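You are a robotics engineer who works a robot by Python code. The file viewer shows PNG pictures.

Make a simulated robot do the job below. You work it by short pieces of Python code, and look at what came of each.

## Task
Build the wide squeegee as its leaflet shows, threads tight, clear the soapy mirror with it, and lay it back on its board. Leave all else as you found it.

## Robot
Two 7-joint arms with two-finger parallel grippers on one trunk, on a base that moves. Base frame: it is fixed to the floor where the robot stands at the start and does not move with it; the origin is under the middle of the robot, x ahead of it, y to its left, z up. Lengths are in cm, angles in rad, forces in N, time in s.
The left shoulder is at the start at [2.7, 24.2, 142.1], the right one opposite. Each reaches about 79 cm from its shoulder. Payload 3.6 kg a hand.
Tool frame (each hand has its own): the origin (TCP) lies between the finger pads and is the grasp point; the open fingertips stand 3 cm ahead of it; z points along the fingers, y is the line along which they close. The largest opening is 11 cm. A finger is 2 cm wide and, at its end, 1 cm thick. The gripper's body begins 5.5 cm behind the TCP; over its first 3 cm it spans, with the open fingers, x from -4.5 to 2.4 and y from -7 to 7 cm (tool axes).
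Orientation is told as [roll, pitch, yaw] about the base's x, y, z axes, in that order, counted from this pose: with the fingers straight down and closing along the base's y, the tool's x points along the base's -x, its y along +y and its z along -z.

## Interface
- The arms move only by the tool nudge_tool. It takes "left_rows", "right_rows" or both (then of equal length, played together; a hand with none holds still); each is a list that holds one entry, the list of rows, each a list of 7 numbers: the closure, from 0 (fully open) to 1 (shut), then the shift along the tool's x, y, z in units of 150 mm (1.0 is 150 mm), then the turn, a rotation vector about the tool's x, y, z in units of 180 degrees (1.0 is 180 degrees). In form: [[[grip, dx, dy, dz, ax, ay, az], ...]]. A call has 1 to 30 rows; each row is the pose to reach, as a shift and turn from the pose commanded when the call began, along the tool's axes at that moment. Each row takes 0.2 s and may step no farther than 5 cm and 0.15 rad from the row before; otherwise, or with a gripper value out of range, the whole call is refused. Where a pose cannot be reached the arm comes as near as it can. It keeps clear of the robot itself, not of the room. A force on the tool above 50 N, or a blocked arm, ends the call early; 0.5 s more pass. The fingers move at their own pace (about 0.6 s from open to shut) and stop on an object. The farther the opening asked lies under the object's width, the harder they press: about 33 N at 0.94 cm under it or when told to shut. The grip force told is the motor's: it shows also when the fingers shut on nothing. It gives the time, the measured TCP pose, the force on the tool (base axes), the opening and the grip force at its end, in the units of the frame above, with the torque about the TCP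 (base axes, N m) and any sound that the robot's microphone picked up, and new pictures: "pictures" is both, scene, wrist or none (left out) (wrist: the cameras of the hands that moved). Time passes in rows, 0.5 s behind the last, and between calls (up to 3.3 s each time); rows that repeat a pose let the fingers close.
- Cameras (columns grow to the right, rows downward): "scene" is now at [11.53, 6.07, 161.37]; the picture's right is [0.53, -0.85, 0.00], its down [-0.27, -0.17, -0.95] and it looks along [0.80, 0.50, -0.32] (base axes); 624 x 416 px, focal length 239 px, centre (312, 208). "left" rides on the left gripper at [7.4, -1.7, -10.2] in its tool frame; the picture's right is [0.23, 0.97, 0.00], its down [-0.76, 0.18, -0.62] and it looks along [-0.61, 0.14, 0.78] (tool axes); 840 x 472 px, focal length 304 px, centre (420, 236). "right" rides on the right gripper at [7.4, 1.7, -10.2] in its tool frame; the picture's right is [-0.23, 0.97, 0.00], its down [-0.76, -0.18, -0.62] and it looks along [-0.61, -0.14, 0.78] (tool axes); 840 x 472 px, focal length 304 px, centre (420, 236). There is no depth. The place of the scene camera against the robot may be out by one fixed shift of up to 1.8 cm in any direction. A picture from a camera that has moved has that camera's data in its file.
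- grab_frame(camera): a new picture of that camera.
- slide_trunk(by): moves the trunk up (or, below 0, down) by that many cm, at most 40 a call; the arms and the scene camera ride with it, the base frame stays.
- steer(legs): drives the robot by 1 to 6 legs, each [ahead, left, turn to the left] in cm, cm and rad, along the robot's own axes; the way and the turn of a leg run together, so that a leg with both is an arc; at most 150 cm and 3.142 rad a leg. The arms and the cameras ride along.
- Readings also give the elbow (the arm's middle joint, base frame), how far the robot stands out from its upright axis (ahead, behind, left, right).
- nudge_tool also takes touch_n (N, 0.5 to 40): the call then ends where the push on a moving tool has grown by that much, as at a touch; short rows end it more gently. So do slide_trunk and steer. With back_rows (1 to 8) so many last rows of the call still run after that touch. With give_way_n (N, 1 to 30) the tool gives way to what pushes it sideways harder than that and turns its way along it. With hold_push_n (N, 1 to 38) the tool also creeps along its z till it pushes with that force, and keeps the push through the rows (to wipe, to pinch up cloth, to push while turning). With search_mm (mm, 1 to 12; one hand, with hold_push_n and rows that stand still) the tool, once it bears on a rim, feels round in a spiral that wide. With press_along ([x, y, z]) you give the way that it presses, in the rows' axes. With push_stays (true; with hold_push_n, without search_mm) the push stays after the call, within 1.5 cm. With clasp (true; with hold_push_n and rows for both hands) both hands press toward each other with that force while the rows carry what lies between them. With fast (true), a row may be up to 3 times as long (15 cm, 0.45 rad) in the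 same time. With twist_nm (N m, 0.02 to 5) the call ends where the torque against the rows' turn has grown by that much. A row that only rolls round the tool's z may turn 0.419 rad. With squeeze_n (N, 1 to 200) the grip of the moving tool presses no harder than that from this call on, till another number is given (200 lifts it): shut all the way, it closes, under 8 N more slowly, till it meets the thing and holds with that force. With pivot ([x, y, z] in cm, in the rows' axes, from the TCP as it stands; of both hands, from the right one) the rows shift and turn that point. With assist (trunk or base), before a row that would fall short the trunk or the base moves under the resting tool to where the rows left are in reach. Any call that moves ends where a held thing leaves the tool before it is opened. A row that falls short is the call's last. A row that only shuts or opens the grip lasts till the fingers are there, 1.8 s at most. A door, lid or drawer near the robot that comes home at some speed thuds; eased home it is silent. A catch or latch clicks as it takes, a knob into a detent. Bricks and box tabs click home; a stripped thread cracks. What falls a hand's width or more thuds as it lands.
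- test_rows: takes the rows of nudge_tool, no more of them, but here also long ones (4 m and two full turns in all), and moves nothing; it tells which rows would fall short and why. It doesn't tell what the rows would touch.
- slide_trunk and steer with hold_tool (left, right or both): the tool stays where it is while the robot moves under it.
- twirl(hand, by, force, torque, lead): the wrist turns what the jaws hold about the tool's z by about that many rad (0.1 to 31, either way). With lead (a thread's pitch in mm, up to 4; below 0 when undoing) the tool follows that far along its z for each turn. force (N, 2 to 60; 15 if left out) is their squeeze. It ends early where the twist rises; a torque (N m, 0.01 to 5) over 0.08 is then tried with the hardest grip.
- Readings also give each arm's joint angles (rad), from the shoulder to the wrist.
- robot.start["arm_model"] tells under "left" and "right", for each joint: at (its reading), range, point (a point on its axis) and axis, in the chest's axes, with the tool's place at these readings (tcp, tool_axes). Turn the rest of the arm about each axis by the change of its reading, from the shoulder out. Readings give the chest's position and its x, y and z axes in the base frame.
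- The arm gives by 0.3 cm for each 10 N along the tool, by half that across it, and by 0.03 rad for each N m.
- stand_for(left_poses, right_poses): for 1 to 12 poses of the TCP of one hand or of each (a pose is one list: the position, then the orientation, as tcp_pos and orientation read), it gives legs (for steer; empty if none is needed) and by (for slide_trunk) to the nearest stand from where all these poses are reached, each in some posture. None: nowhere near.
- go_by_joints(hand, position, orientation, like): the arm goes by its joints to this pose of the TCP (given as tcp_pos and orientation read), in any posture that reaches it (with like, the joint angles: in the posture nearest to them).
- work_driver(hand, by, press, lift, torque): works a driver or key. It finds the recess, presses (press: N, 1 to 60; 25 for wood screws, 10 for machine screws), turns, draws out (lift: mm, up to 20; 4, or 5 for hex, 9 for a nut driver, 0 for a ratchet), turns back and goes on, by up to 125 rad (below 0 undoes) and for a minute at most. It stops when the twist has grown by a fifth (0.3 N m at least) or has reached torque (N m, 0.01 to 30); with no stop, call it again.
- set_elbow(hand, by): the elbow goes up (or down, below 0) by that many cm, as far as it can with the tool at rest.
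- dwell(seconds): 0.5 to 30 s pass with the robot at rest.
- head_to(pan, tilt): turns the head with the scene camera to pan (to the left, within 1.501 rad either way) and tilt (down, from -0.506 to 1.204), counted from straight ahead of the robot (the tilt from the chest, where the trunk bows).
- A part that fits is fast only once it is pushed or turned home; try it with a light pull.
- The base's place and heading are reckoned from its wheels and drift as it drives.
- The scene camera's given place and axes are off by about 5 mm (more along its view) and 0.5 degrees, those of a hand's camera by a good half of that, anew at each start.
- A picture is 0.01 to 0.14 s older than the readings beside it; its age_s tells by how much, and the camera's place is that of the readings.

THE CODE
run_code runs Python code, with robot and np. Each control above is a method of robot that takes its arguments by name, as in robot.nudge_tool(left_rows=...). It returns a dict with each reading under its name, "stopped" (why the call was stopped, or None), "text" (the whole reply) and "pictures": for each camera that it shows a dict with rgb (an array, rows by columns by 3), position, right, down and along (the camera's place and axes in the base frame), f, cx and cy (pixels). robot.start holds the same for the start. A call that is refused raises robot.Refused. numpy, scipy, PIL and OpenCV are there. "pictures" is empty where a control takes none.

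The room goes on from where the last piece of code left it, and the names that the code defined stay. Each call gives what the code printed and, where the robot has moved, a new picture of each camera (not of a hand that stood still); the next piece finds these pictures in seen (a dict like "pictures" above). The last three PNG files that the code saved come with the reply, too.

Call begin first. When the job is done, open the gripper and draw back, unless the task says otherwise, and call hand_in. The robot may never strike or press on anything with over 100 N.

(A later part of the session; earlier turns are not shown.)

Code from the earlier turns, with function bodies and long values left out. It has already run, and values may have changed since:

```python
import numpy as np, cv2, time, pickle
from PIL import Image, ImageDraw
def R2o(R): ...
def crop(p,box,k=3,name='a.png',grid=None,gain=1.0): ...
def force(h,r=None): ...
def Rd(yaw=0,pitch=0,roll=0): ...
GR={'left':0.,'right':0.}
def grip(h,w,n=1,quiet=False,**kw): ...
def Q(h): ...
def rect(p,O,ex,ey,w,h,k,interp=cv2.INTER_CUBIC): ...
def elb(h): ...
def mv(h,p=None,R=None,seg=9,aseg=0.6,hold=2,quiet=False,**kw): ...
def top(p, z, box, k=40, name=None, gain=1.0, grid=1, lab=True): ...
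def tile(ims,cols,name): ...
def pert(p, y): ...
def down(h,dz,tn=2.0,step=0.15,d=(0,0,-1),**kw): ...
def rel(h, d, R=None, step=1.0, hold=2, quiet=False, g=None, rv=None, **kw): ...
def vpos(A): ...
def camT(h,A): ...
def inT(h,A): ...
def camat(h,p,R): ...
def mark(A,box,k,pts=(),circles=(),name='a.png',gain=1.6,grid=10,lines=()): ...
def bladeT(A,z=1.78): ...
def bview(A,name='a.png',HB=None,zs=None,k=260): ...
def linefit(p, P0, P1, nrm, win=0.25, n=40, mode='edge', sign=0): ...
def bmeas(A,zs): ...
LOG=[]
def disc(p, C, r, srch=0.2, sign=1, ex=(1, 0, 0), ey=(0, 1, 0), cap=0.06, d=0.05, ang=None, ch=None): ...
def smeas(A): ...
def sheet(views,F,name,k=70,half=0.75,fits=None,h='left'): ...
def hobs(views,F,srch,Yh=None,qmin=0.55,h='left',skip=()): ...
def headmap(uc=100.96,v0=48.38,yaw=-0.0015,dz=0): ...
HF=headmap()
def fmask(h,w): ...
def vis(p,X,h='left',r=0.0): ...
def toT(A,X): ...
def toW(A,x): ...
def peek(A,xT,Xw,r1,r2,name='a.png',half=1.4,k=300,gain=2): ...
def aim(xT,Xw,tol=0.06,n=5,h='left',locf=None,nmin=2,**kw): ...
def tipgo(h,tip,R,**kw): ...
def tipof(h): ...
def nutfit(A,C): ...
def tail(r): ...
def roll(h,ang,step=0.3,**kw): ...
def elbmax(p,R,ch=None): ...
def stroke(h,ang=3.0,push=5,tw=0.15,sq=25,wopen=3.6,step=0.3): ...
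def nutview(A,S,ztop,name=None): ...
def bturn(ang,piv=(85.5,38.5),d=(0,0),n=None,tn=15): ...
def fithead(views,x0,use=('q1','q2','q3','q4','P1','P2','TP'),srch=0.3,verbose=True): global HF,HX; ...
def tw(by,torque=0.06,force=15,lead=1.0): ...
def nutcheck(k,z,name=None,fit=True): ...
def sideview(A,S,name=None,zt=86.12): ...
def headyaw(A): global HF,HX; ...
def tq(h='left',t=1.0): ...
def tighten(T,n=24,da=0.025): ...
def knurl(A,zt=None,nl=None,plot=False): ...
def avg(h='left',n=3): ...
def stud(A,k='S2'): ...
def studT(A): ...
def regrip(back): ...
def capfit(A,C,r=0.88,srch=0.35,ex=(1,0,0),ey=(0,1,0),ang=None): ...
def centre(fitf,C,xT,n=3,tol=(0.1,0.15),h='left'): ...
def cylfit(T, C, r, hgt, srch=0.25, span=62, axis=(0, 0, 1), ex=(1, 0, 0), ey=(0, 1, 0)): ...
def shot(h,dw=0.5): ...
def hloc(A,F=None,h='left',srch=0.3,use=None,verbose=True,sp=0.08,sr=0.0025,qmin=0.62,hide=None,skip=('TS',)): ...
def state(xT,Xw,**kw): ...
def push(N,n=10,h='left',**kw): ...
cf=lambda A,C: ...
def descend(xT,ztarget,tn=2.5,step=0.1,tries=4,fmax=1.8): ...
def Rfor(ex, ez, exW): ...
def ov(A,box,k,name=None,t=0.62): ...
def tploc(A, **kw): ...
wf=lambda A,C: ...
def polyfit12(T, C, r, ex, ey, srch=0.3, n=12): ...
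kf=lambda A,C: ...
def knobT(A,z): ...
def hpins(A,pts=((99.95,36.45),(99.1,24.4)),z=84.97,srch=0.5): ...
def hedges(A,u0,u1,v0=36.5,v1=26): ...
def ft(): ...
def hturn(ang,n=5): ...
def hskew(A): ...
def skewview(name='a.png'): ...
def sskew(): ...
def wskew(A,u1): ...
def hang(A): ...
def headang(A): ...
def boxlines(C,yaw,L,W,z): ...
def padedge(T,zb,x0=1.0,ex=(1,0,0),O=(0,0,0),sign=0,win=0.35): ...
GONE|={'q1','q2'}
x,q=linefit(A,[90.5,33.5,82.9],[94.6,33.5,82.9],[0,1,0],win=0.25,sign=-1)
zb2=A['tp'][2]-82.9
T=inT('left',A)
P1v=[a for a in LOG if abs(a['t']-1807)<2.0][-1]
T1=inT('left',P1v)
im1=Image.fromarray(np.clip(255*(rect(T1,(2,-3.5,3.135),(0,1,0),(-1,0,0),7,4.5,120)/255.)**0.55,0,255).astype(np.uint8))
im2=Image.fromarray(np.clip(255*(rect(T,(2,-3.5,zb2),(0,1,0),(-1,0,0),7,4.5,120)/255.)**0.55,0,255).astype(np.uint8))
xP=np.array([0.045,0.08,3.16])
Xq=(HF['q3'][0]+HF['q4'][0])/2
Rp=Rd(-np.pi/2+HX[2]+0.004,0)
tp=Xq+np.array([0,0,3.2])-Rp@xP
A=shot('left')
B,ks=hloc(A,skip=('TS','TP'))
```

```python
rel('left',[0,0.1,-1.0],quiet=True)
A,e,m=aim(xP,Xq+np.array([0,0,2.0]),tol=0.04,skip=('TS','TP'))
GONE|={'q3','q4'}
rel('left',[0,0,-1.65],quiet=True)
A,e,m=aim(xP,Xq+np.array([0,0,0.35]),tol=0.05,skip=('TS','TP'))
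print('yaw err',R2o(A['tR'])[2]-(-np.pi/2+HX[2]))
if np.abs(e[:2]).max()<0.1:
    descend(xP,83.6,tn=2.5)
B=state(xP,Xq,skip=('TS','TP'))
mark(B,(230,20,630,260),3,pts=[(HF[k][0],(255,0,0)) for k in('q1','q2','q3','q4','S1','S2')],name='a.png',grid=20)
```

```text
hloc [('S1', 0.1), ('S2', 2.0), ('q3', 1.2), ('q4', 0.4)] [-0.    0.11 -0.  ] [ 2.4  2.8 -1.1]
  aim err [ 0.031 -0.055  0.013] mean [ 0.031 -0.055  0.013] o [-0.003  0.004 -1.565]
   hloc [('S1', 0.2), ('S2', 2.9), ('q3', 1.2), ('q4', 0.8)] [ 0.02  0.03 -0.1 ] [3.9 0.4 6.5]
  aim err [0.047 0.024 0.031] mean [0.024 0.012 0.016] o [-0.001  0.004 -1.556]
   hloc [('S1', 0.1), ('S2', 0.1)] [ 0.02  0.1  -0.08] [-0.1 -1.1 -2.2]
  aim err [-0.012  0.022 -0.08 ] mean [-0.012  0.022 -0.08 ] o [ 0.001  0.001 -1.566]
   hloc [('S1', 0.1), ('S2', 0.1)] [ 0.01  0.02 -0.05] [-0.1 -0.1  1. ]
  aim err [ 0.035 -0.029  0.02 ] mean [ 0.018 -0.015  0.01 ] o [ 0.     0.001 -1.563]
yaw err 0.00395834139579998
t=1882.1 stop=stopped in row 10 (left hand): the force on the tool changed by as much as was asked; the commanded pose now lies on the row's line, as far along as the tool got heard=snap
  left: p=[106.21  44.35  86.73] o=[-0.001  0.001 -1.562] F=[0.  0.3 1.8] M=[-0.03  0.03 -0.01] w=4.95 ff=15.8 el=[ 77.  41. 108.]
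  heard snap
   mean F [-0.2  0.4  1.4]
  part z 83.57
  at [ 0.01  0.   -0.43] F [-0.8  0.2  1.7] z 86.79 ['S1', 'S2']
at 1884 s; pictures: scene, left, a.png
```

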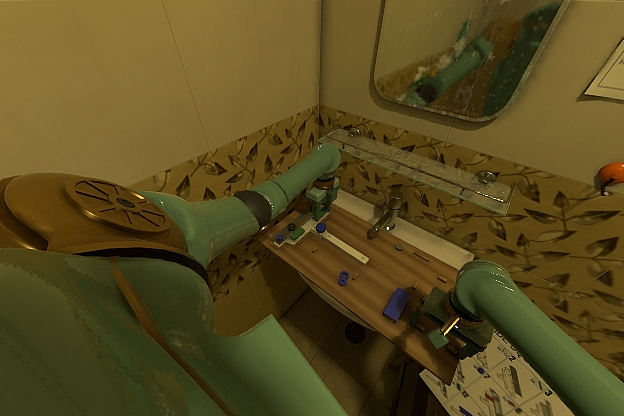

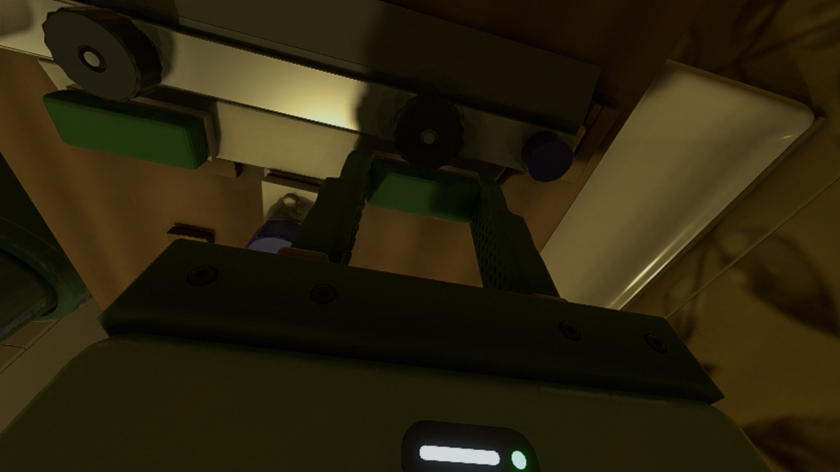

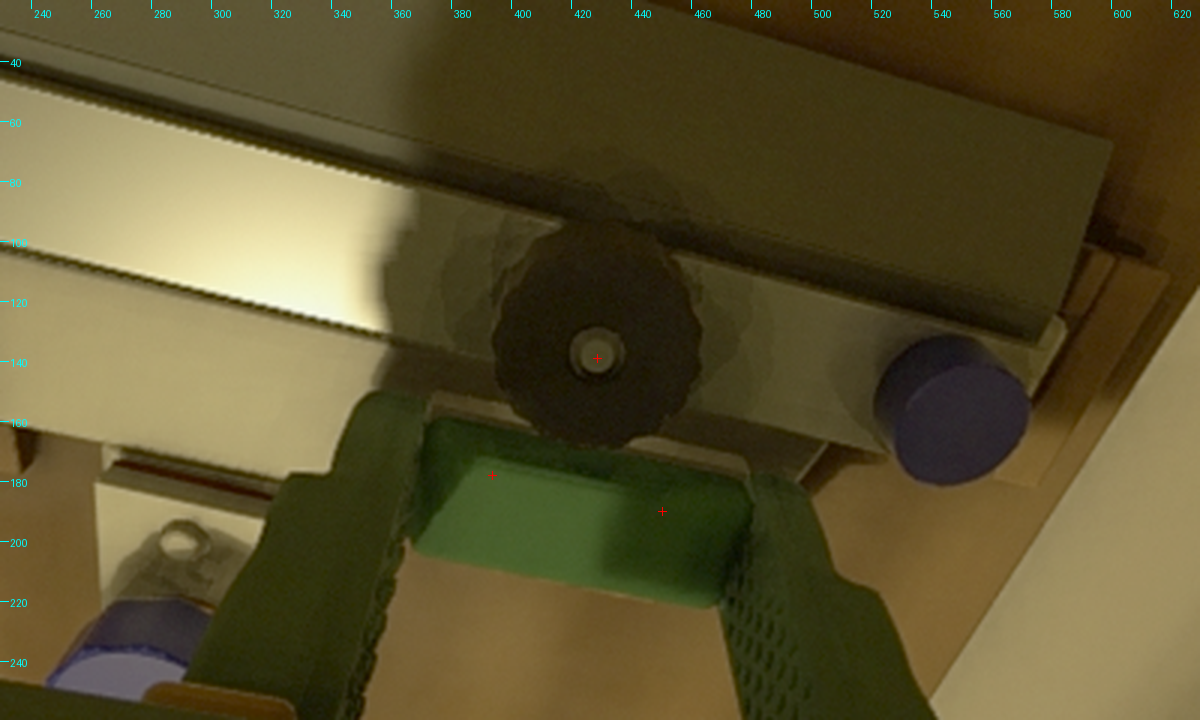

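```python
push(10,8)
rel('left',[0,0,0.25],quiet=True)
grip('left',5.9,squeeze_n=200,quiet=True)
rel('left',[0,0,4.5],quiet=True)
mv('left',[100.3,41,92],Rd(-np.pi/2,0))
A=shot('left'); B,ks=hloc(A,skip=('TS',))
Image.fromarray(np.clip(255*(A['rgb']/255.)**0.6,0,255).astype(np.uint8)).resize((1680,944),Image.LANCZOS).save('a.png')
import os; print(sorted([f for f in os.listdir('.') if f.endswith('.png') or f.endswith('.pkl') or f.endswith('.npy')]))
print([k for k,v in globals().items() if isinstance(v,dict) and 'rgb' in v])
```

```text
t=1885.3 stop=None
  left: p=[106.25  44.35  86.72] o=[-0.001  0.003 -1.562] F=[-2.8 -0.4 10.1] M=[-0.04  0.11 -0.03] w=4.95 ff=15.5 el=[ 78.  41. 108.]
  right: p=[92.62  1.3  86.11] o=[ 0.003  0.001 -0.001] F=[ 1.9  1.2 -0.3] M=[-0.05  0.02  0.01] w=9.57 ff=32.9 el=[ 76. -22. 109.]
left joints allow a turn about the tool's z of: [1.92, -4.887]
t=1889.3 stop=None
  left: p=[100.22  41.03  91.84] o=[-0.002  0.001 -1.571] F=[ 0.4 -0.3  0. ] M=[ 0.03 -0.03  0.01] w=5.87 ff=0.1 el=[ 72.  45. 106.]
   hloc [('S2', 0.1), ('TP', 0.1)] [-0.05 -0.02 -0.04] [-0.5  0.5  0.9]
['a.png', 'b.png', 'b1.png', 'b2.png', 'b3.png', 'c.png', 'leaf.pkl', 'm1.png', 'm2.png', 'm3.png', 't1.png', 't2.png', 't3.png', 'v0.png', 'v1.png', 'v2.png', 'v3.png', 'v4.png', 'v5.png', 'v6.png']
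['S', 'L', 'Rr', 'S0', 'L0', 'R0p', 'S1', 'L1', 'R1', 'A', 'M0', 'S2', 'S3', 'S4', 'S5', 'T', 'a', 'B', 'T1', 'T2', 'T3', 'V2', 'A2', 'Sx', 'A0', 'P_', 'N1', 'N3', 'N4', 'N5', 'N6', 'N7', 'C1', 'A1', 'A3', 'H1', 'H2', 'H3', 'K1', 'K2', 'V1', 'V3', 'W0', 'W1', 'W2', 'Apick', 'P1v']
at 1890 s; pictures: scene, left, a.png
```

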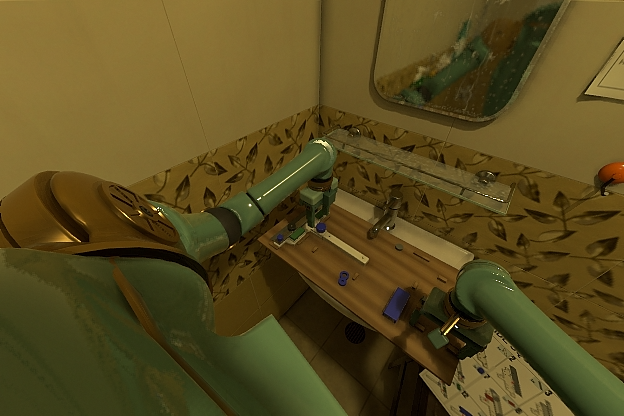

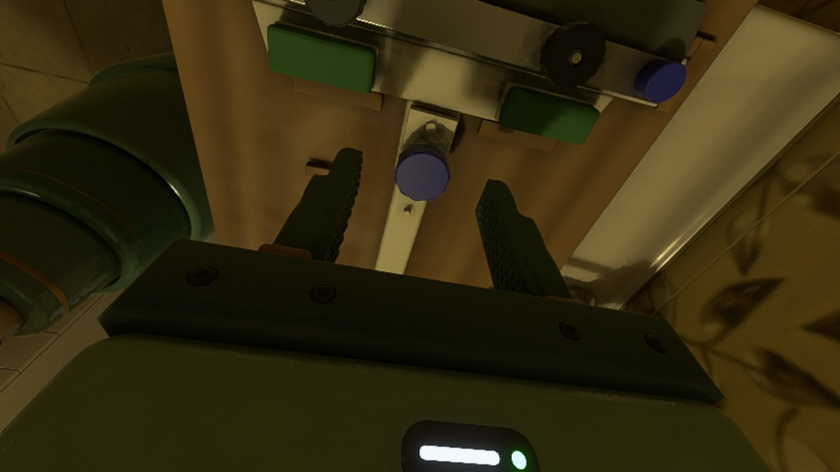

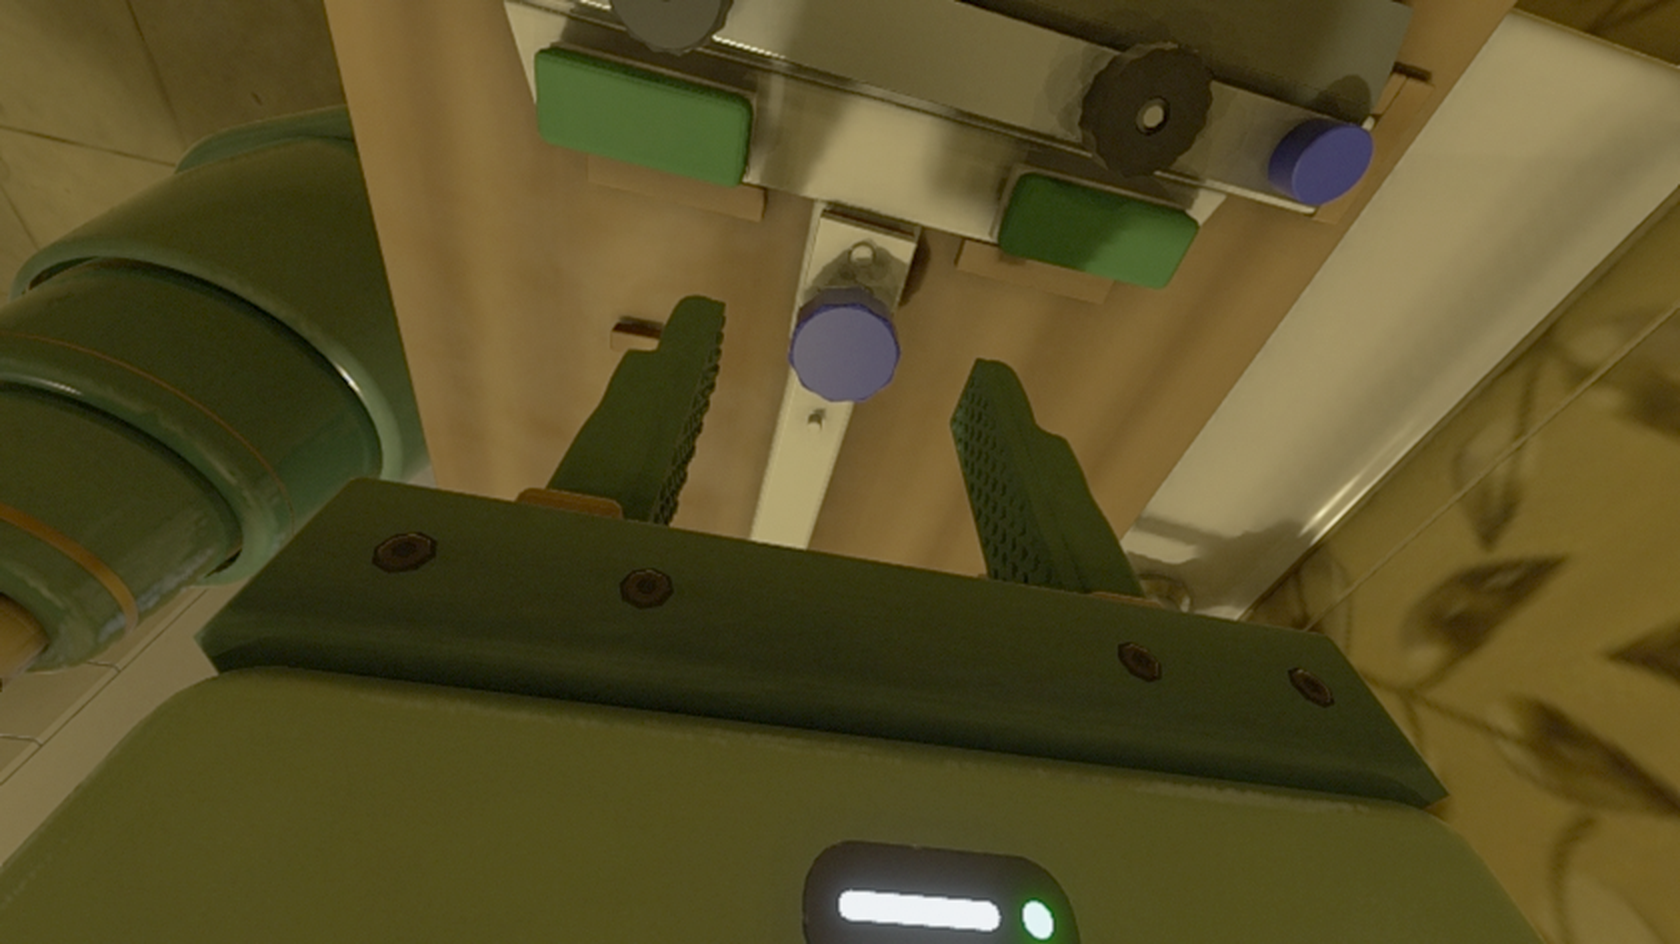

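```python
import pickle
LF=pickle.load(open('leaf.pkl','rb')); print(type(LF), len(LF))
if isinstance(LF,dict): print(LF.keys())
it=LF.values() if isinstance(LF,dict) else LF
for a in it:
    if isinstance(a,dict): print(np.round(a['position'],1),np.round(a['along'],2),a['rgb'].shape)
    else: print(type(a), len(a) if hasattr(a,'__len__') else '')
for f in ['m1.png','m2.png','m3.png','t1.png','t2.png','t3.png','b1.png','v0.png']: print(f,Image.open(f).size)
```

```text
<class 'dict'> 10
dict_keys(['b0', 'b1', 'b2', 'b3', 'm3', 'm2', 'm1', 't1', 't2', 't3'])
[ 71.9 -14.2  63. ] [ 0.88 -0.48  0.04] (472, 840, 3)
[77.8 -9.1 59.6] [ 0.88 -0.47 -0.03] (472, 840, 3)
[ 75.2 -17.   60. ] [ 0.88 -0.47 -0.04] (472, 840, 3)
[ 70.6 -30.2  60.4] [ 0.88 -0.47 -0.03] (472, 840, 3)
[ 74.8 -31.4  67.6] [ 0.88 -0.48 -0.03] (472, 840, 3)
[ 79.4 -18.1  67.7] [ 0.88 -0.48 -0.03] (472, 840, 3)
[ 81.1 -14.6  68.3] [ 0.88 -0.47 -0.03] (472, 840, 3)
[ 82.7 -18.2  74.6] [ 0.88 -0.47 -0.03] (472, 840, 3)
[ 81.7 -24.1  74.5] [ 0.88 -0.48 -0.02] (472, 840, 3)
[ 78.6 -32.7  75.1] [ 0.88 -0.47 -0.04] (472, 840, 3)
m1.png (1402, 799)
m2.png (1402, 799)
m3.png (1402, 799)
t1.png (1402, 799)
t2.png (1402, 799)
t3.png (1402, 799)
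b1.png (1402, 799)
v0.png (1500, 750)
at 1890 s; pictures: none, as the robot has not moved
```

View /b1.png

```text
The path /b1.png does not exist. Please provide a valid path.
```

```python
print(os.getcwd())
for i,k in enumerate(['b1','b2','b3']):
    Image.fromarray(np.clip(255*(LF[k]['rgb']/255.)**0.7,0,255).astype(np.uint8)).resize((1680,944),Image.LANCZOS).save('abc'[i]+'.png')
```

```text
/workdir/runs/start0
at 1890 s; pictures: a.png, b.png, c.png
```

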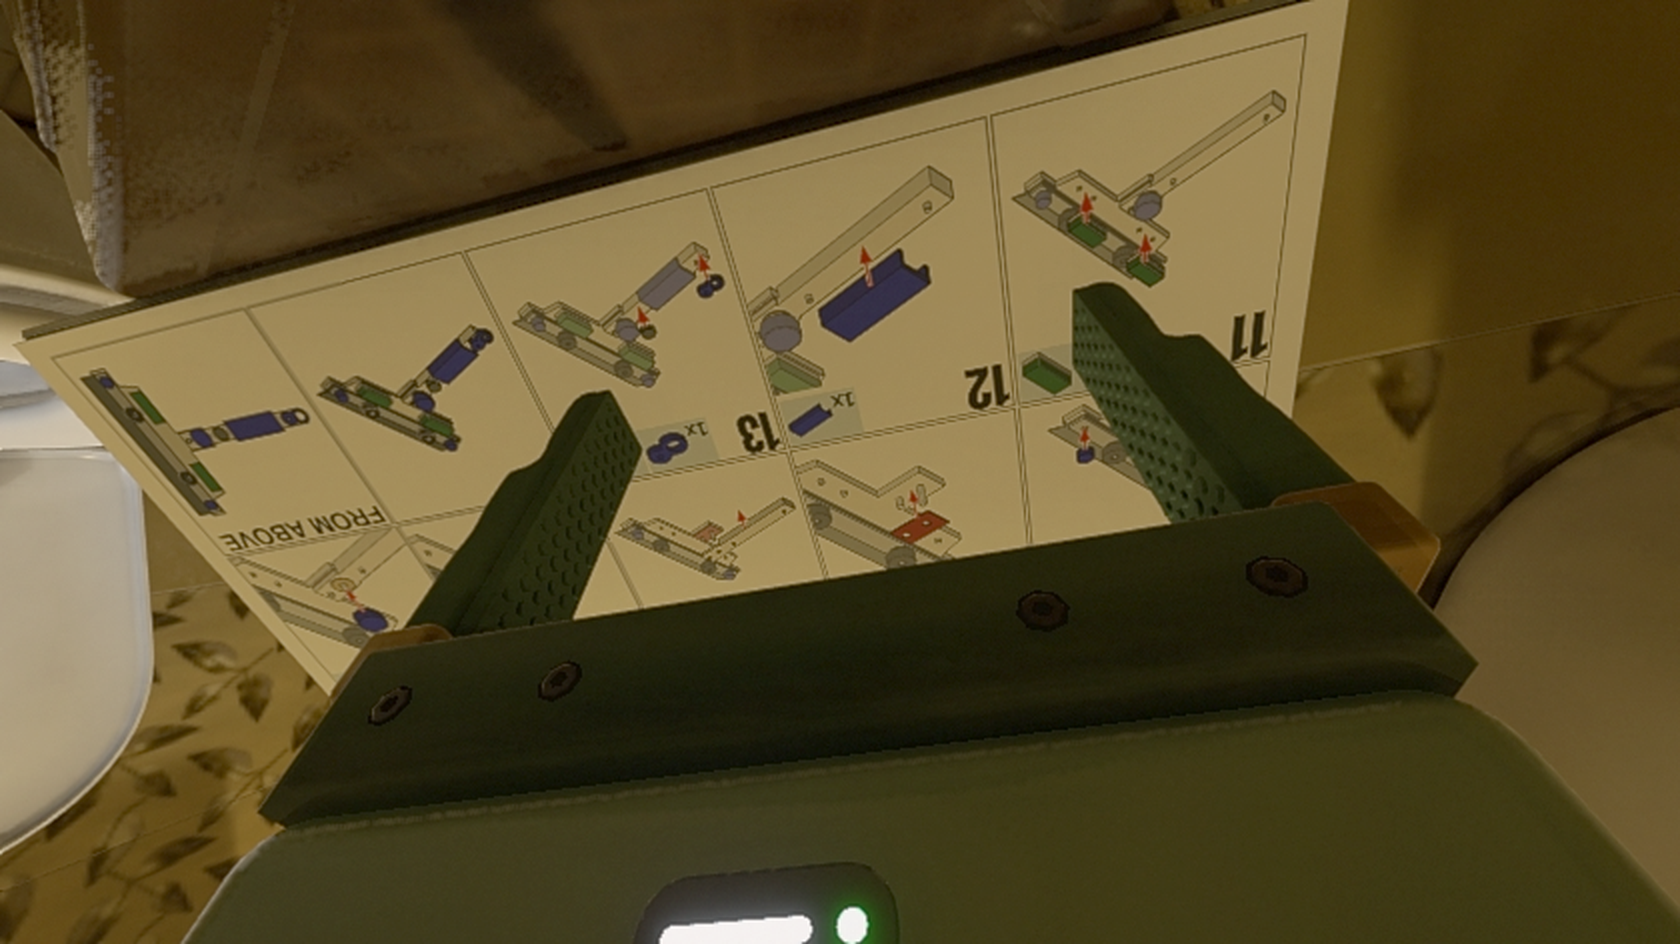

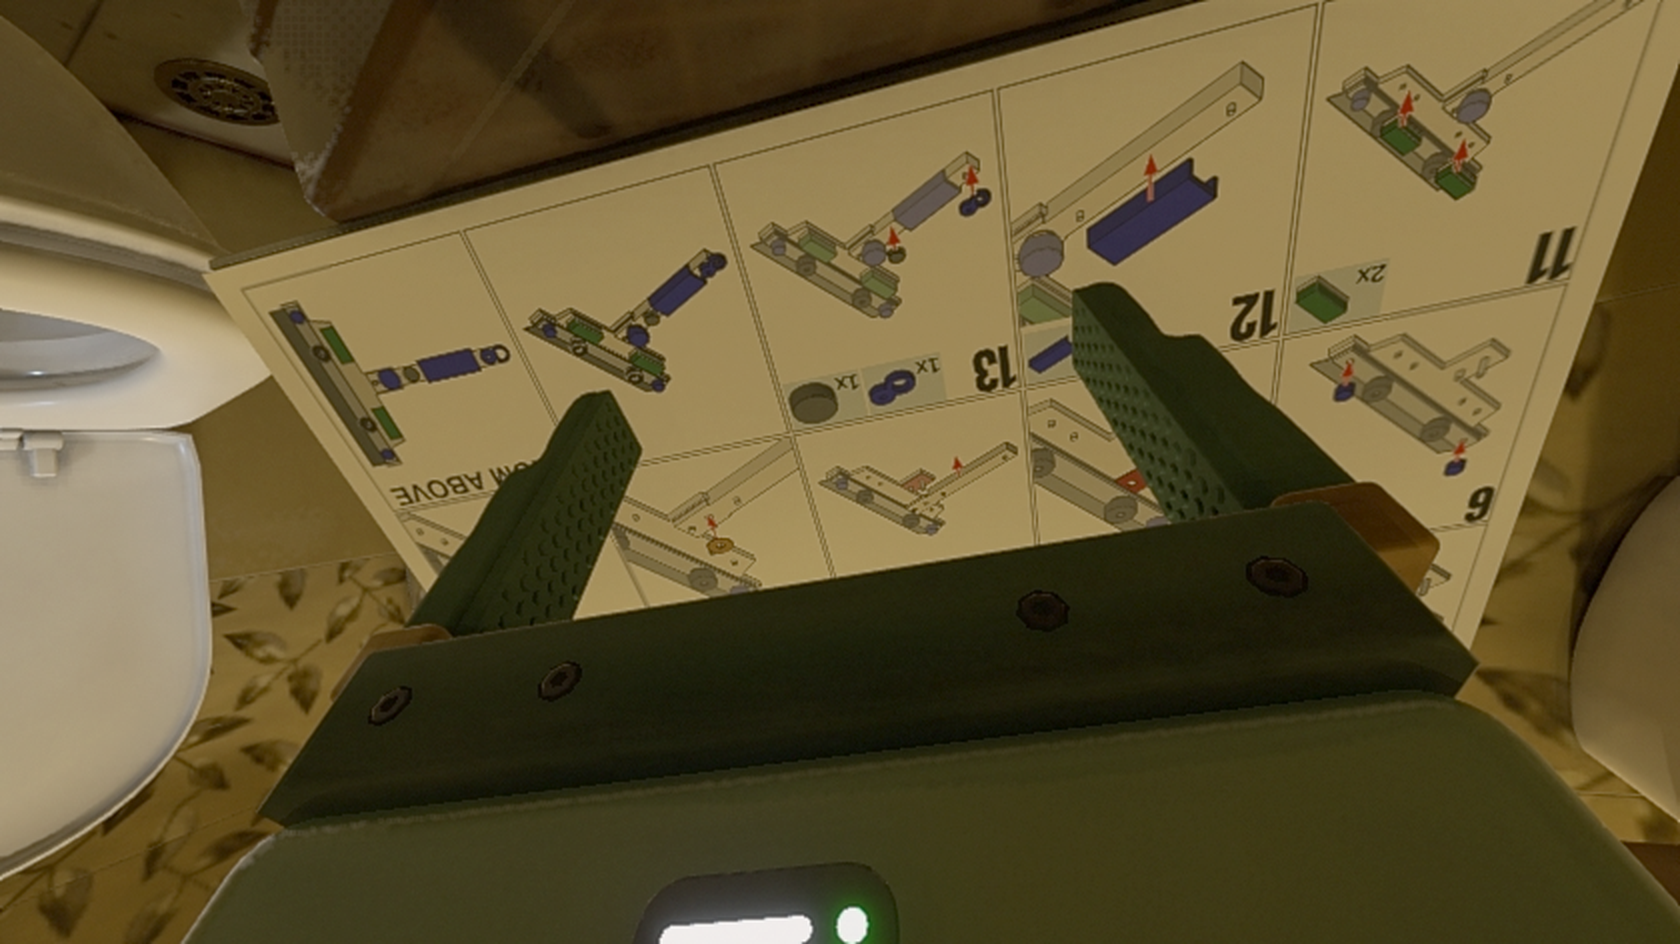

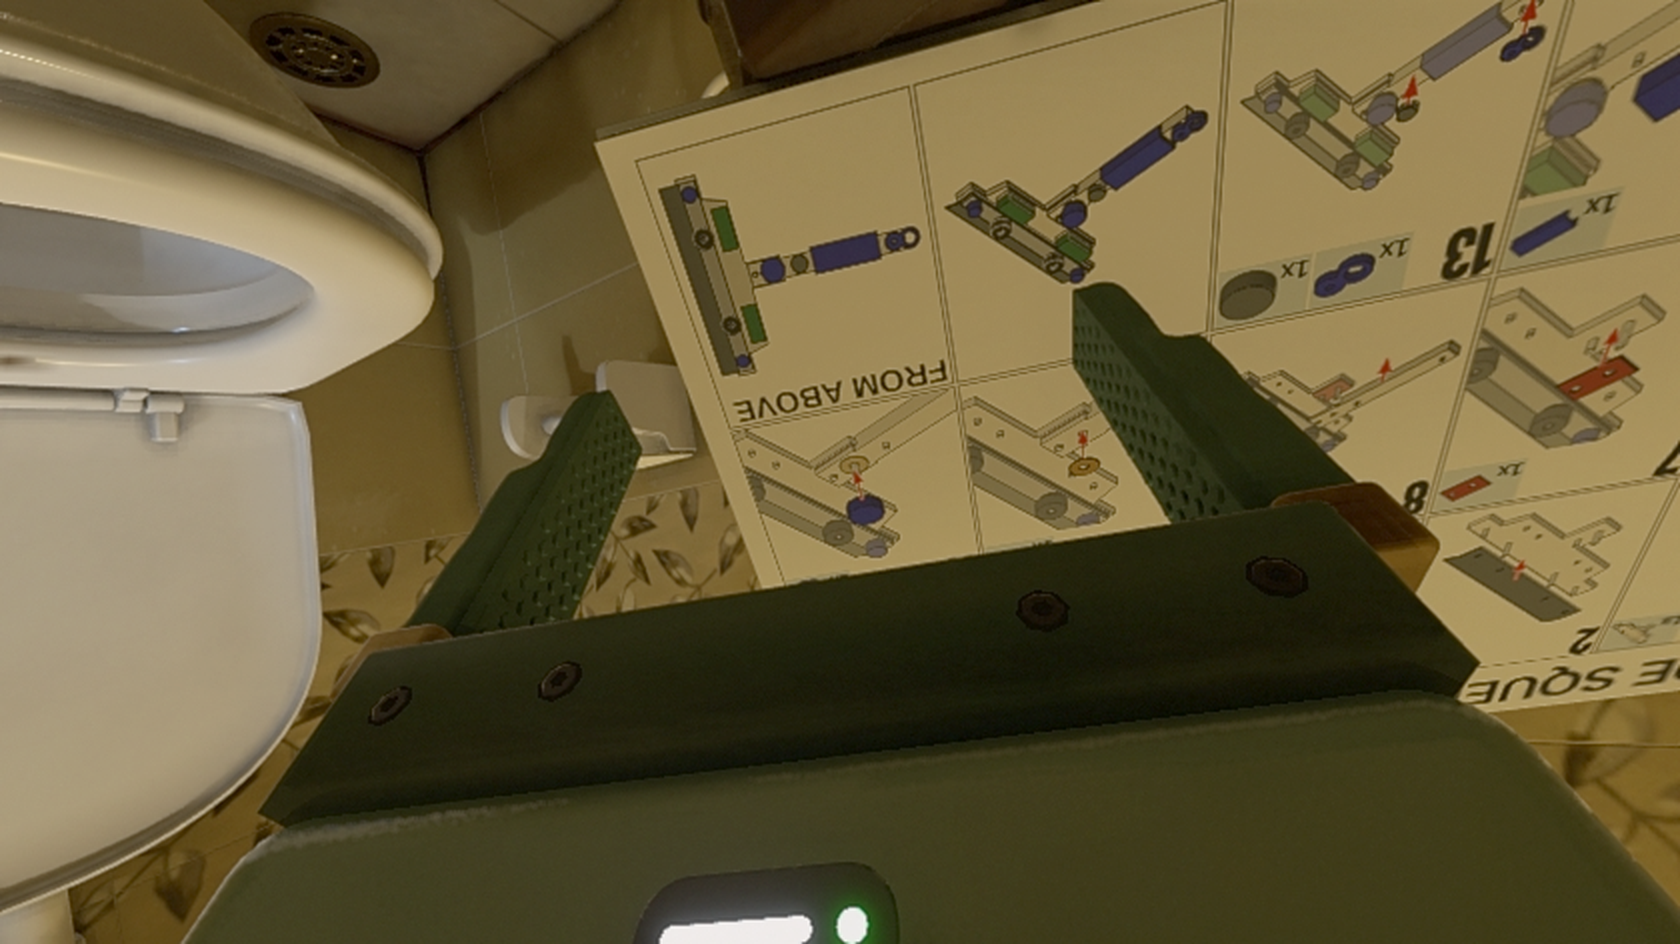

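```python
def panel(k,c,name,n=1000):
    src_=np.float32(c)/2-0.5; H=cv2.getPerspectiveTransform(src_,np.float32([[0,0],[n,0],[n,n],[0,n]]))
    a=cv2.warpPerspective(LF[k]['rgb'],H,(n,n),flags=cv2.INTER_LANCZOS4)
    im=Image.fromarray(np.clip(255*(a/255.)**0.6,0,255).astype(np.uint8)); d=ImageDraw.Draw(im)
    for x in range(0,n,50): d.line([(x,0),(x,10)],fill=(255,0,0)); d.text((x+2,10),str(x),fill=(255,0,0))
    im.save(name)
panel('b3',[(636,160),(909,87),(955,383),(733,427)],'a.png')
panel('b2',[(246,292),(462,232),(560,480),(395,510)],'b.png')
panel('b3',[(915,85),(1226,0),(1208,332),(960,382)],'c.png')
```

```text
at 1890 s; pictures: a.png, b.png, c.png
```

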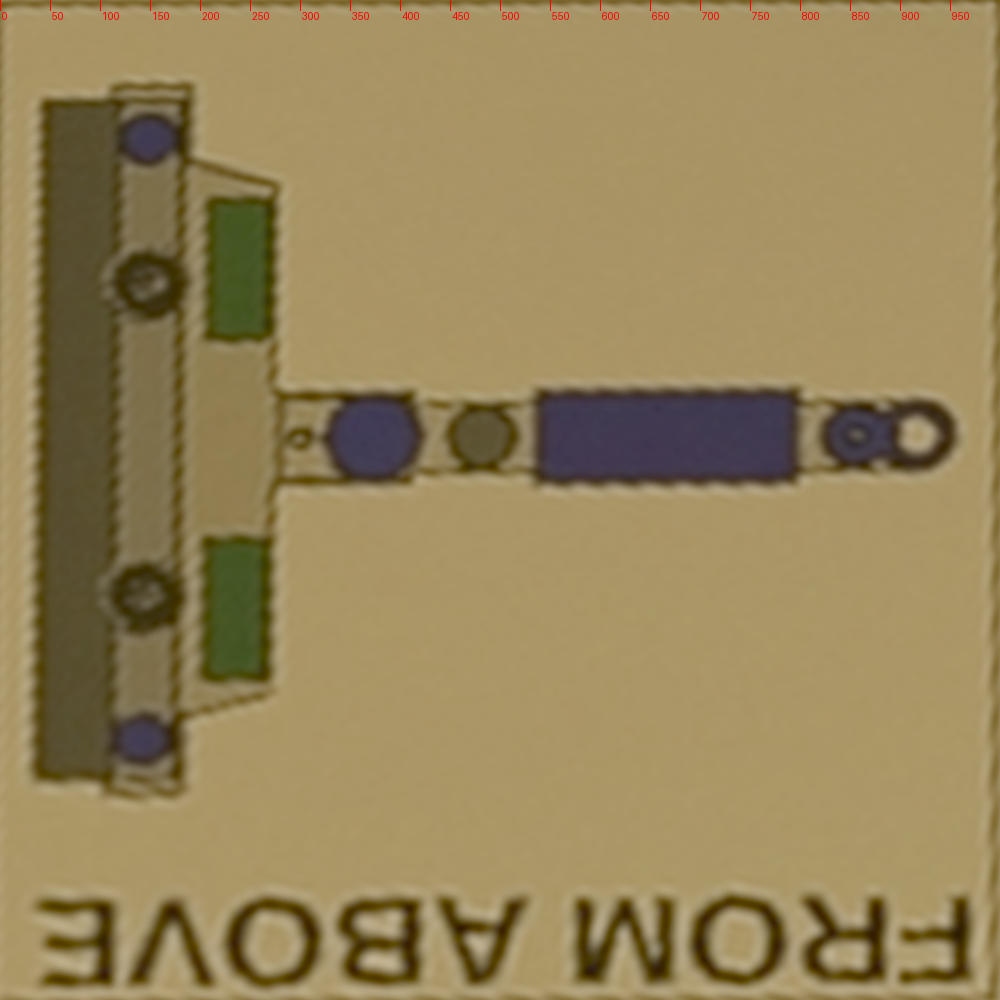

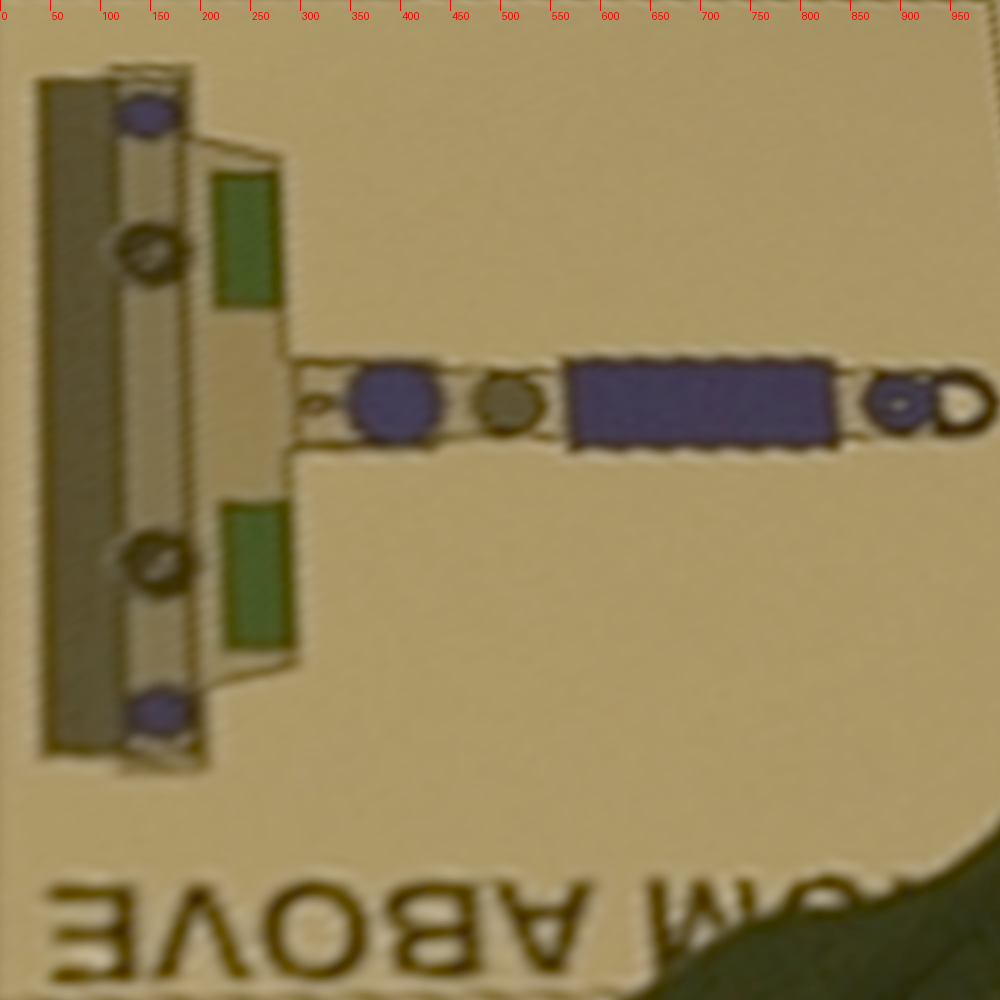

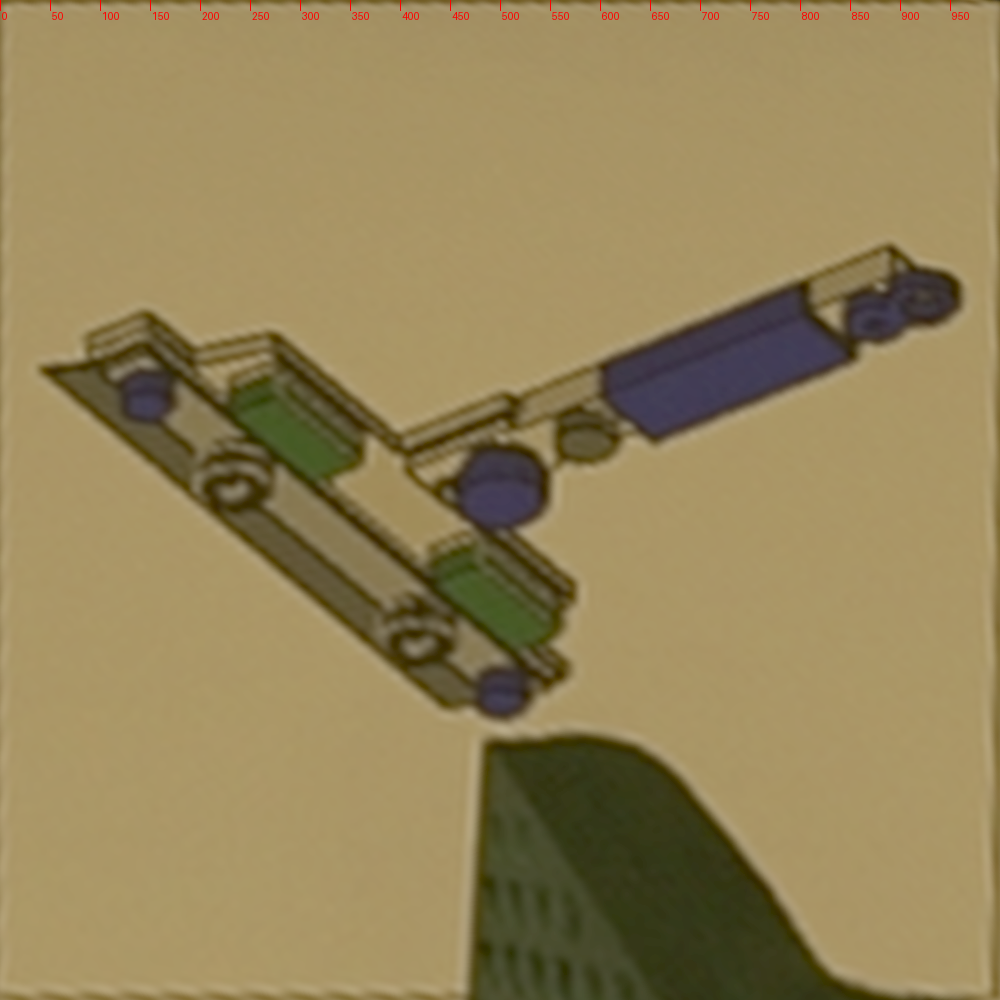

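```python
print(force('right').round(1),GR)
grip('right',10.6,n=2,squeeze_n=200)
rel('right',[0,0,5.0],step=0.7,touch_n=6)
A=shot('right'); Image.fromarray(np.clip(255*(A['rgb']/255.)**0.7,0,255).astype(np.uint8)).save('a.png')
```

```text
[-1.6 -0.3  1.3] {'left': 0.4636363636363636, 'right': 0.2727272727272727}
t=1890.6 stop=None
  right: p=[92.6   1.21 86.11] o=[ 0.003  0.002 -0.001] F=[ 0.2  0.2 -1.1] M=[ 0.03  0.03 -0.01] w=10.59 ff=0.1 el=[ 76. -21. 109.]
t=1893.2 stop=None
  right: p=[92.53  1.26 91.24] o=[ 0.     0.    -0.002] F=[-0.2 -0.7 -0.6] M=[ 0.02 -0.02  0.01] w=10.59 ff=0.0 el=[ 77. -23. 112.]
at 1894 s; pictures: scene, right, a.png
```

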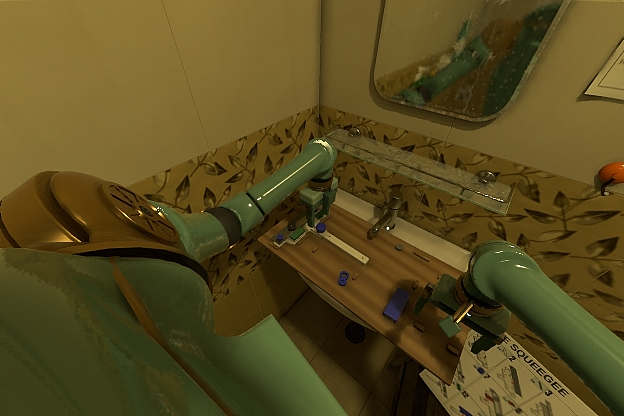

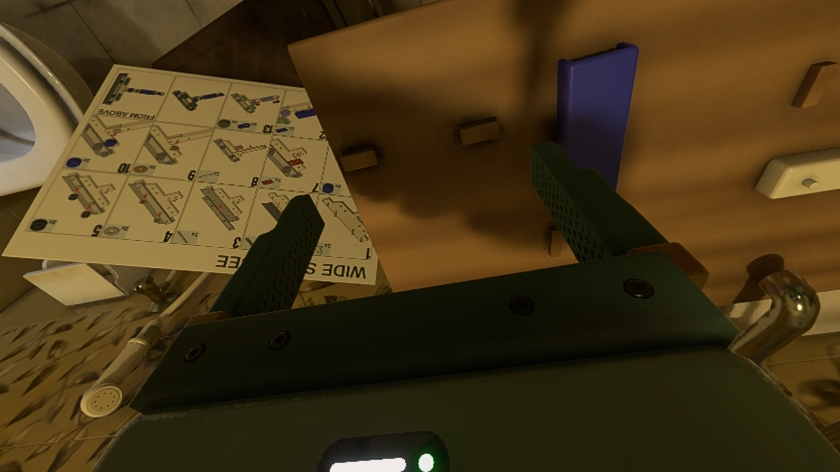

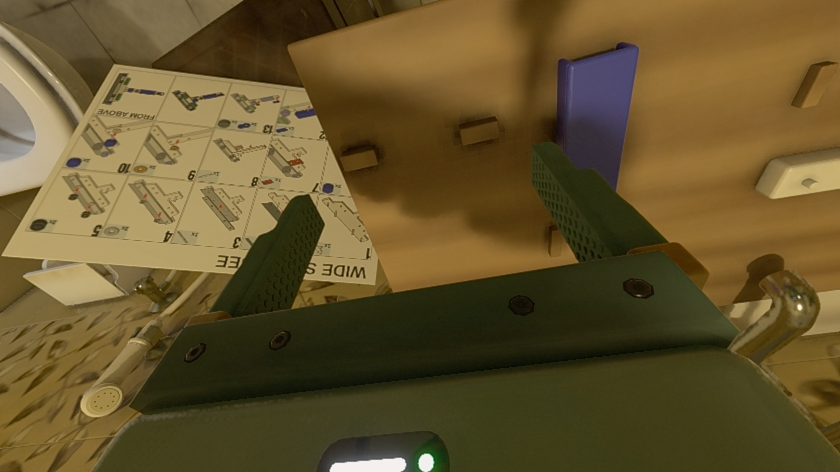

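```python
mv('right',[92.5,1.3,96],None,quiet=True)
mv('right',[85,-16,98],Rd(0,0)); 
grip('left',11,quiet=True)
V=[]
for p in ([100.1,33,91.0],[100.0,27,91.0],[99.9,22,91.5]):
    mv('left',p,Rd(-np.pi/2,0),quiet=True); V.append(shot('left',0.7))
tile([top(a,84.97,(97,103,21,42),60,None,gain=1.6) for a in V],1,'a.png')
```

```text
t=1898.1 stop=None
  right: p=[ 85.04 -16.02  97.97] o=[ 0.     0.004 -0.   ] F=[ 0.4 -0.1 -0.3] M=[ 0.02 -0.02  0.01] w=10.59 ff=0.1 el=[ 70. -41. 115.]
at 1904 s; pictures: scene, right, left, a.png
```

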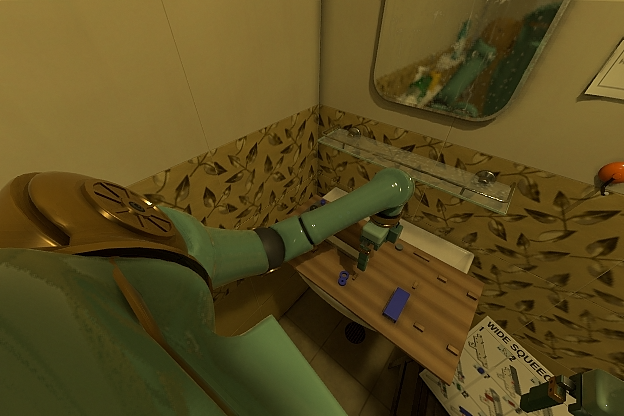

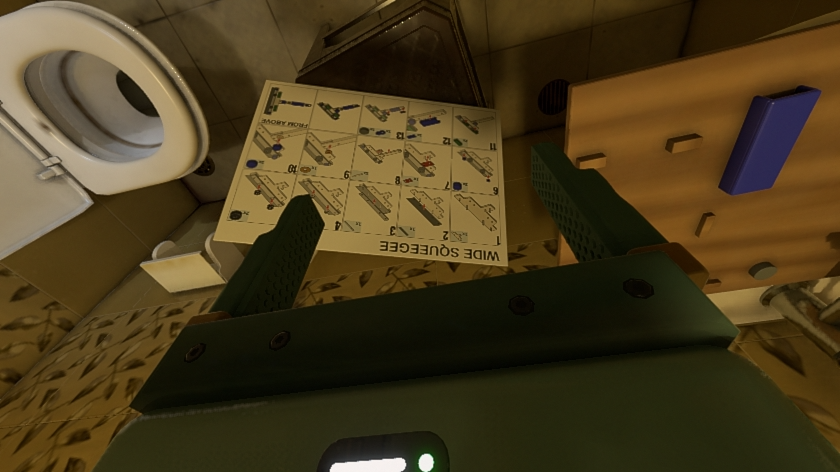

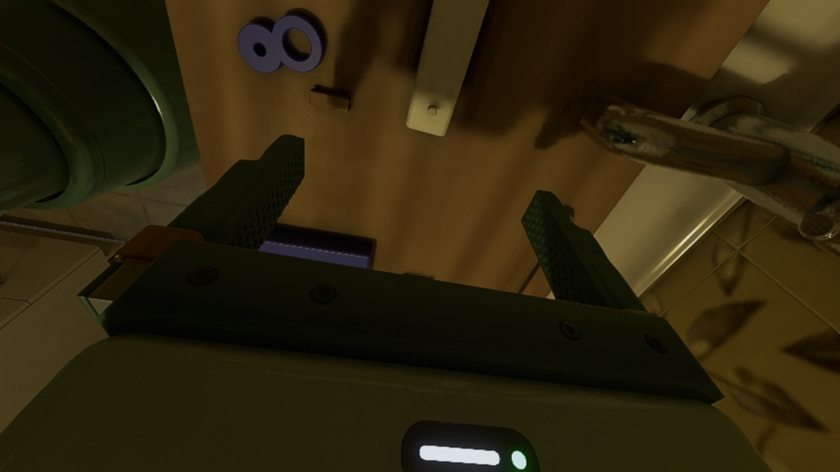

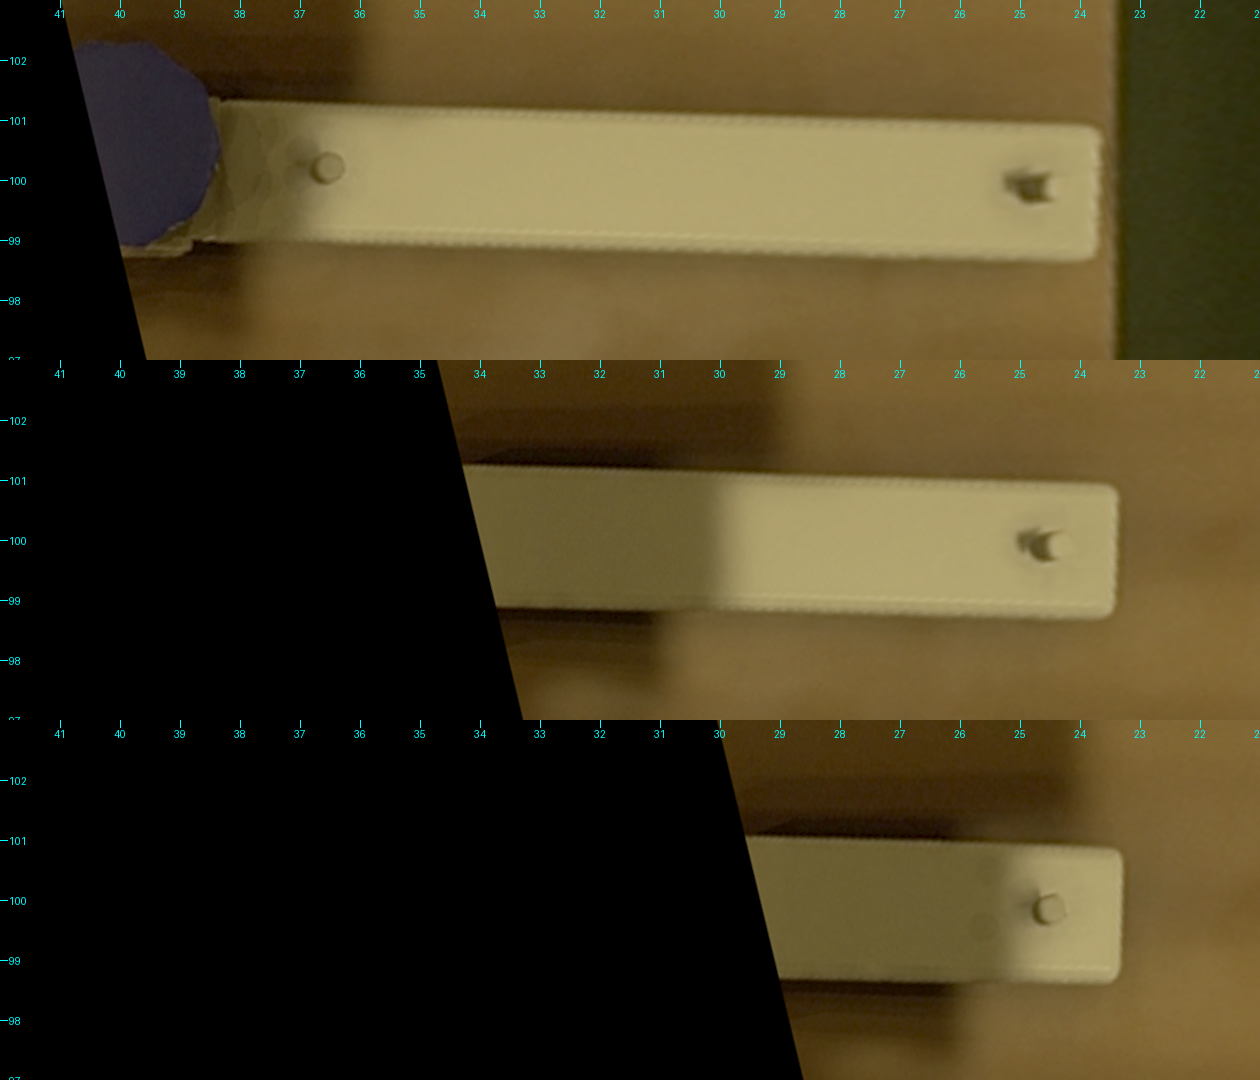

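```python
grip('left',7,quiet=True)
mv('left',[95,15,92],Rd(-np.pi/4,0),quiet=True)
V2=[]
for p in ([96.5,12,91.0],[93.8,12,90.0],[89.5,12,90.0]):
    mv('left',p,Rd(0,0),quiet=True); V2.append(shot('left',0.7))
print(Q('left'),elb('left').round(1))
tile([top(a,84.6,(88,100,9,15),80,None,gain=1.8) for a in V2],3,'a.png')
crop(V2[2],(330,60,520,260),5,'b.png',gain=1.8)
```

```text
[ 0.586  0.415 -0.796  1.876  1.611 -2.431  1.99 ] [ 73.9  35.4 102.1]
at 1914 s; pictures: scene, left, a.png, b.png
```

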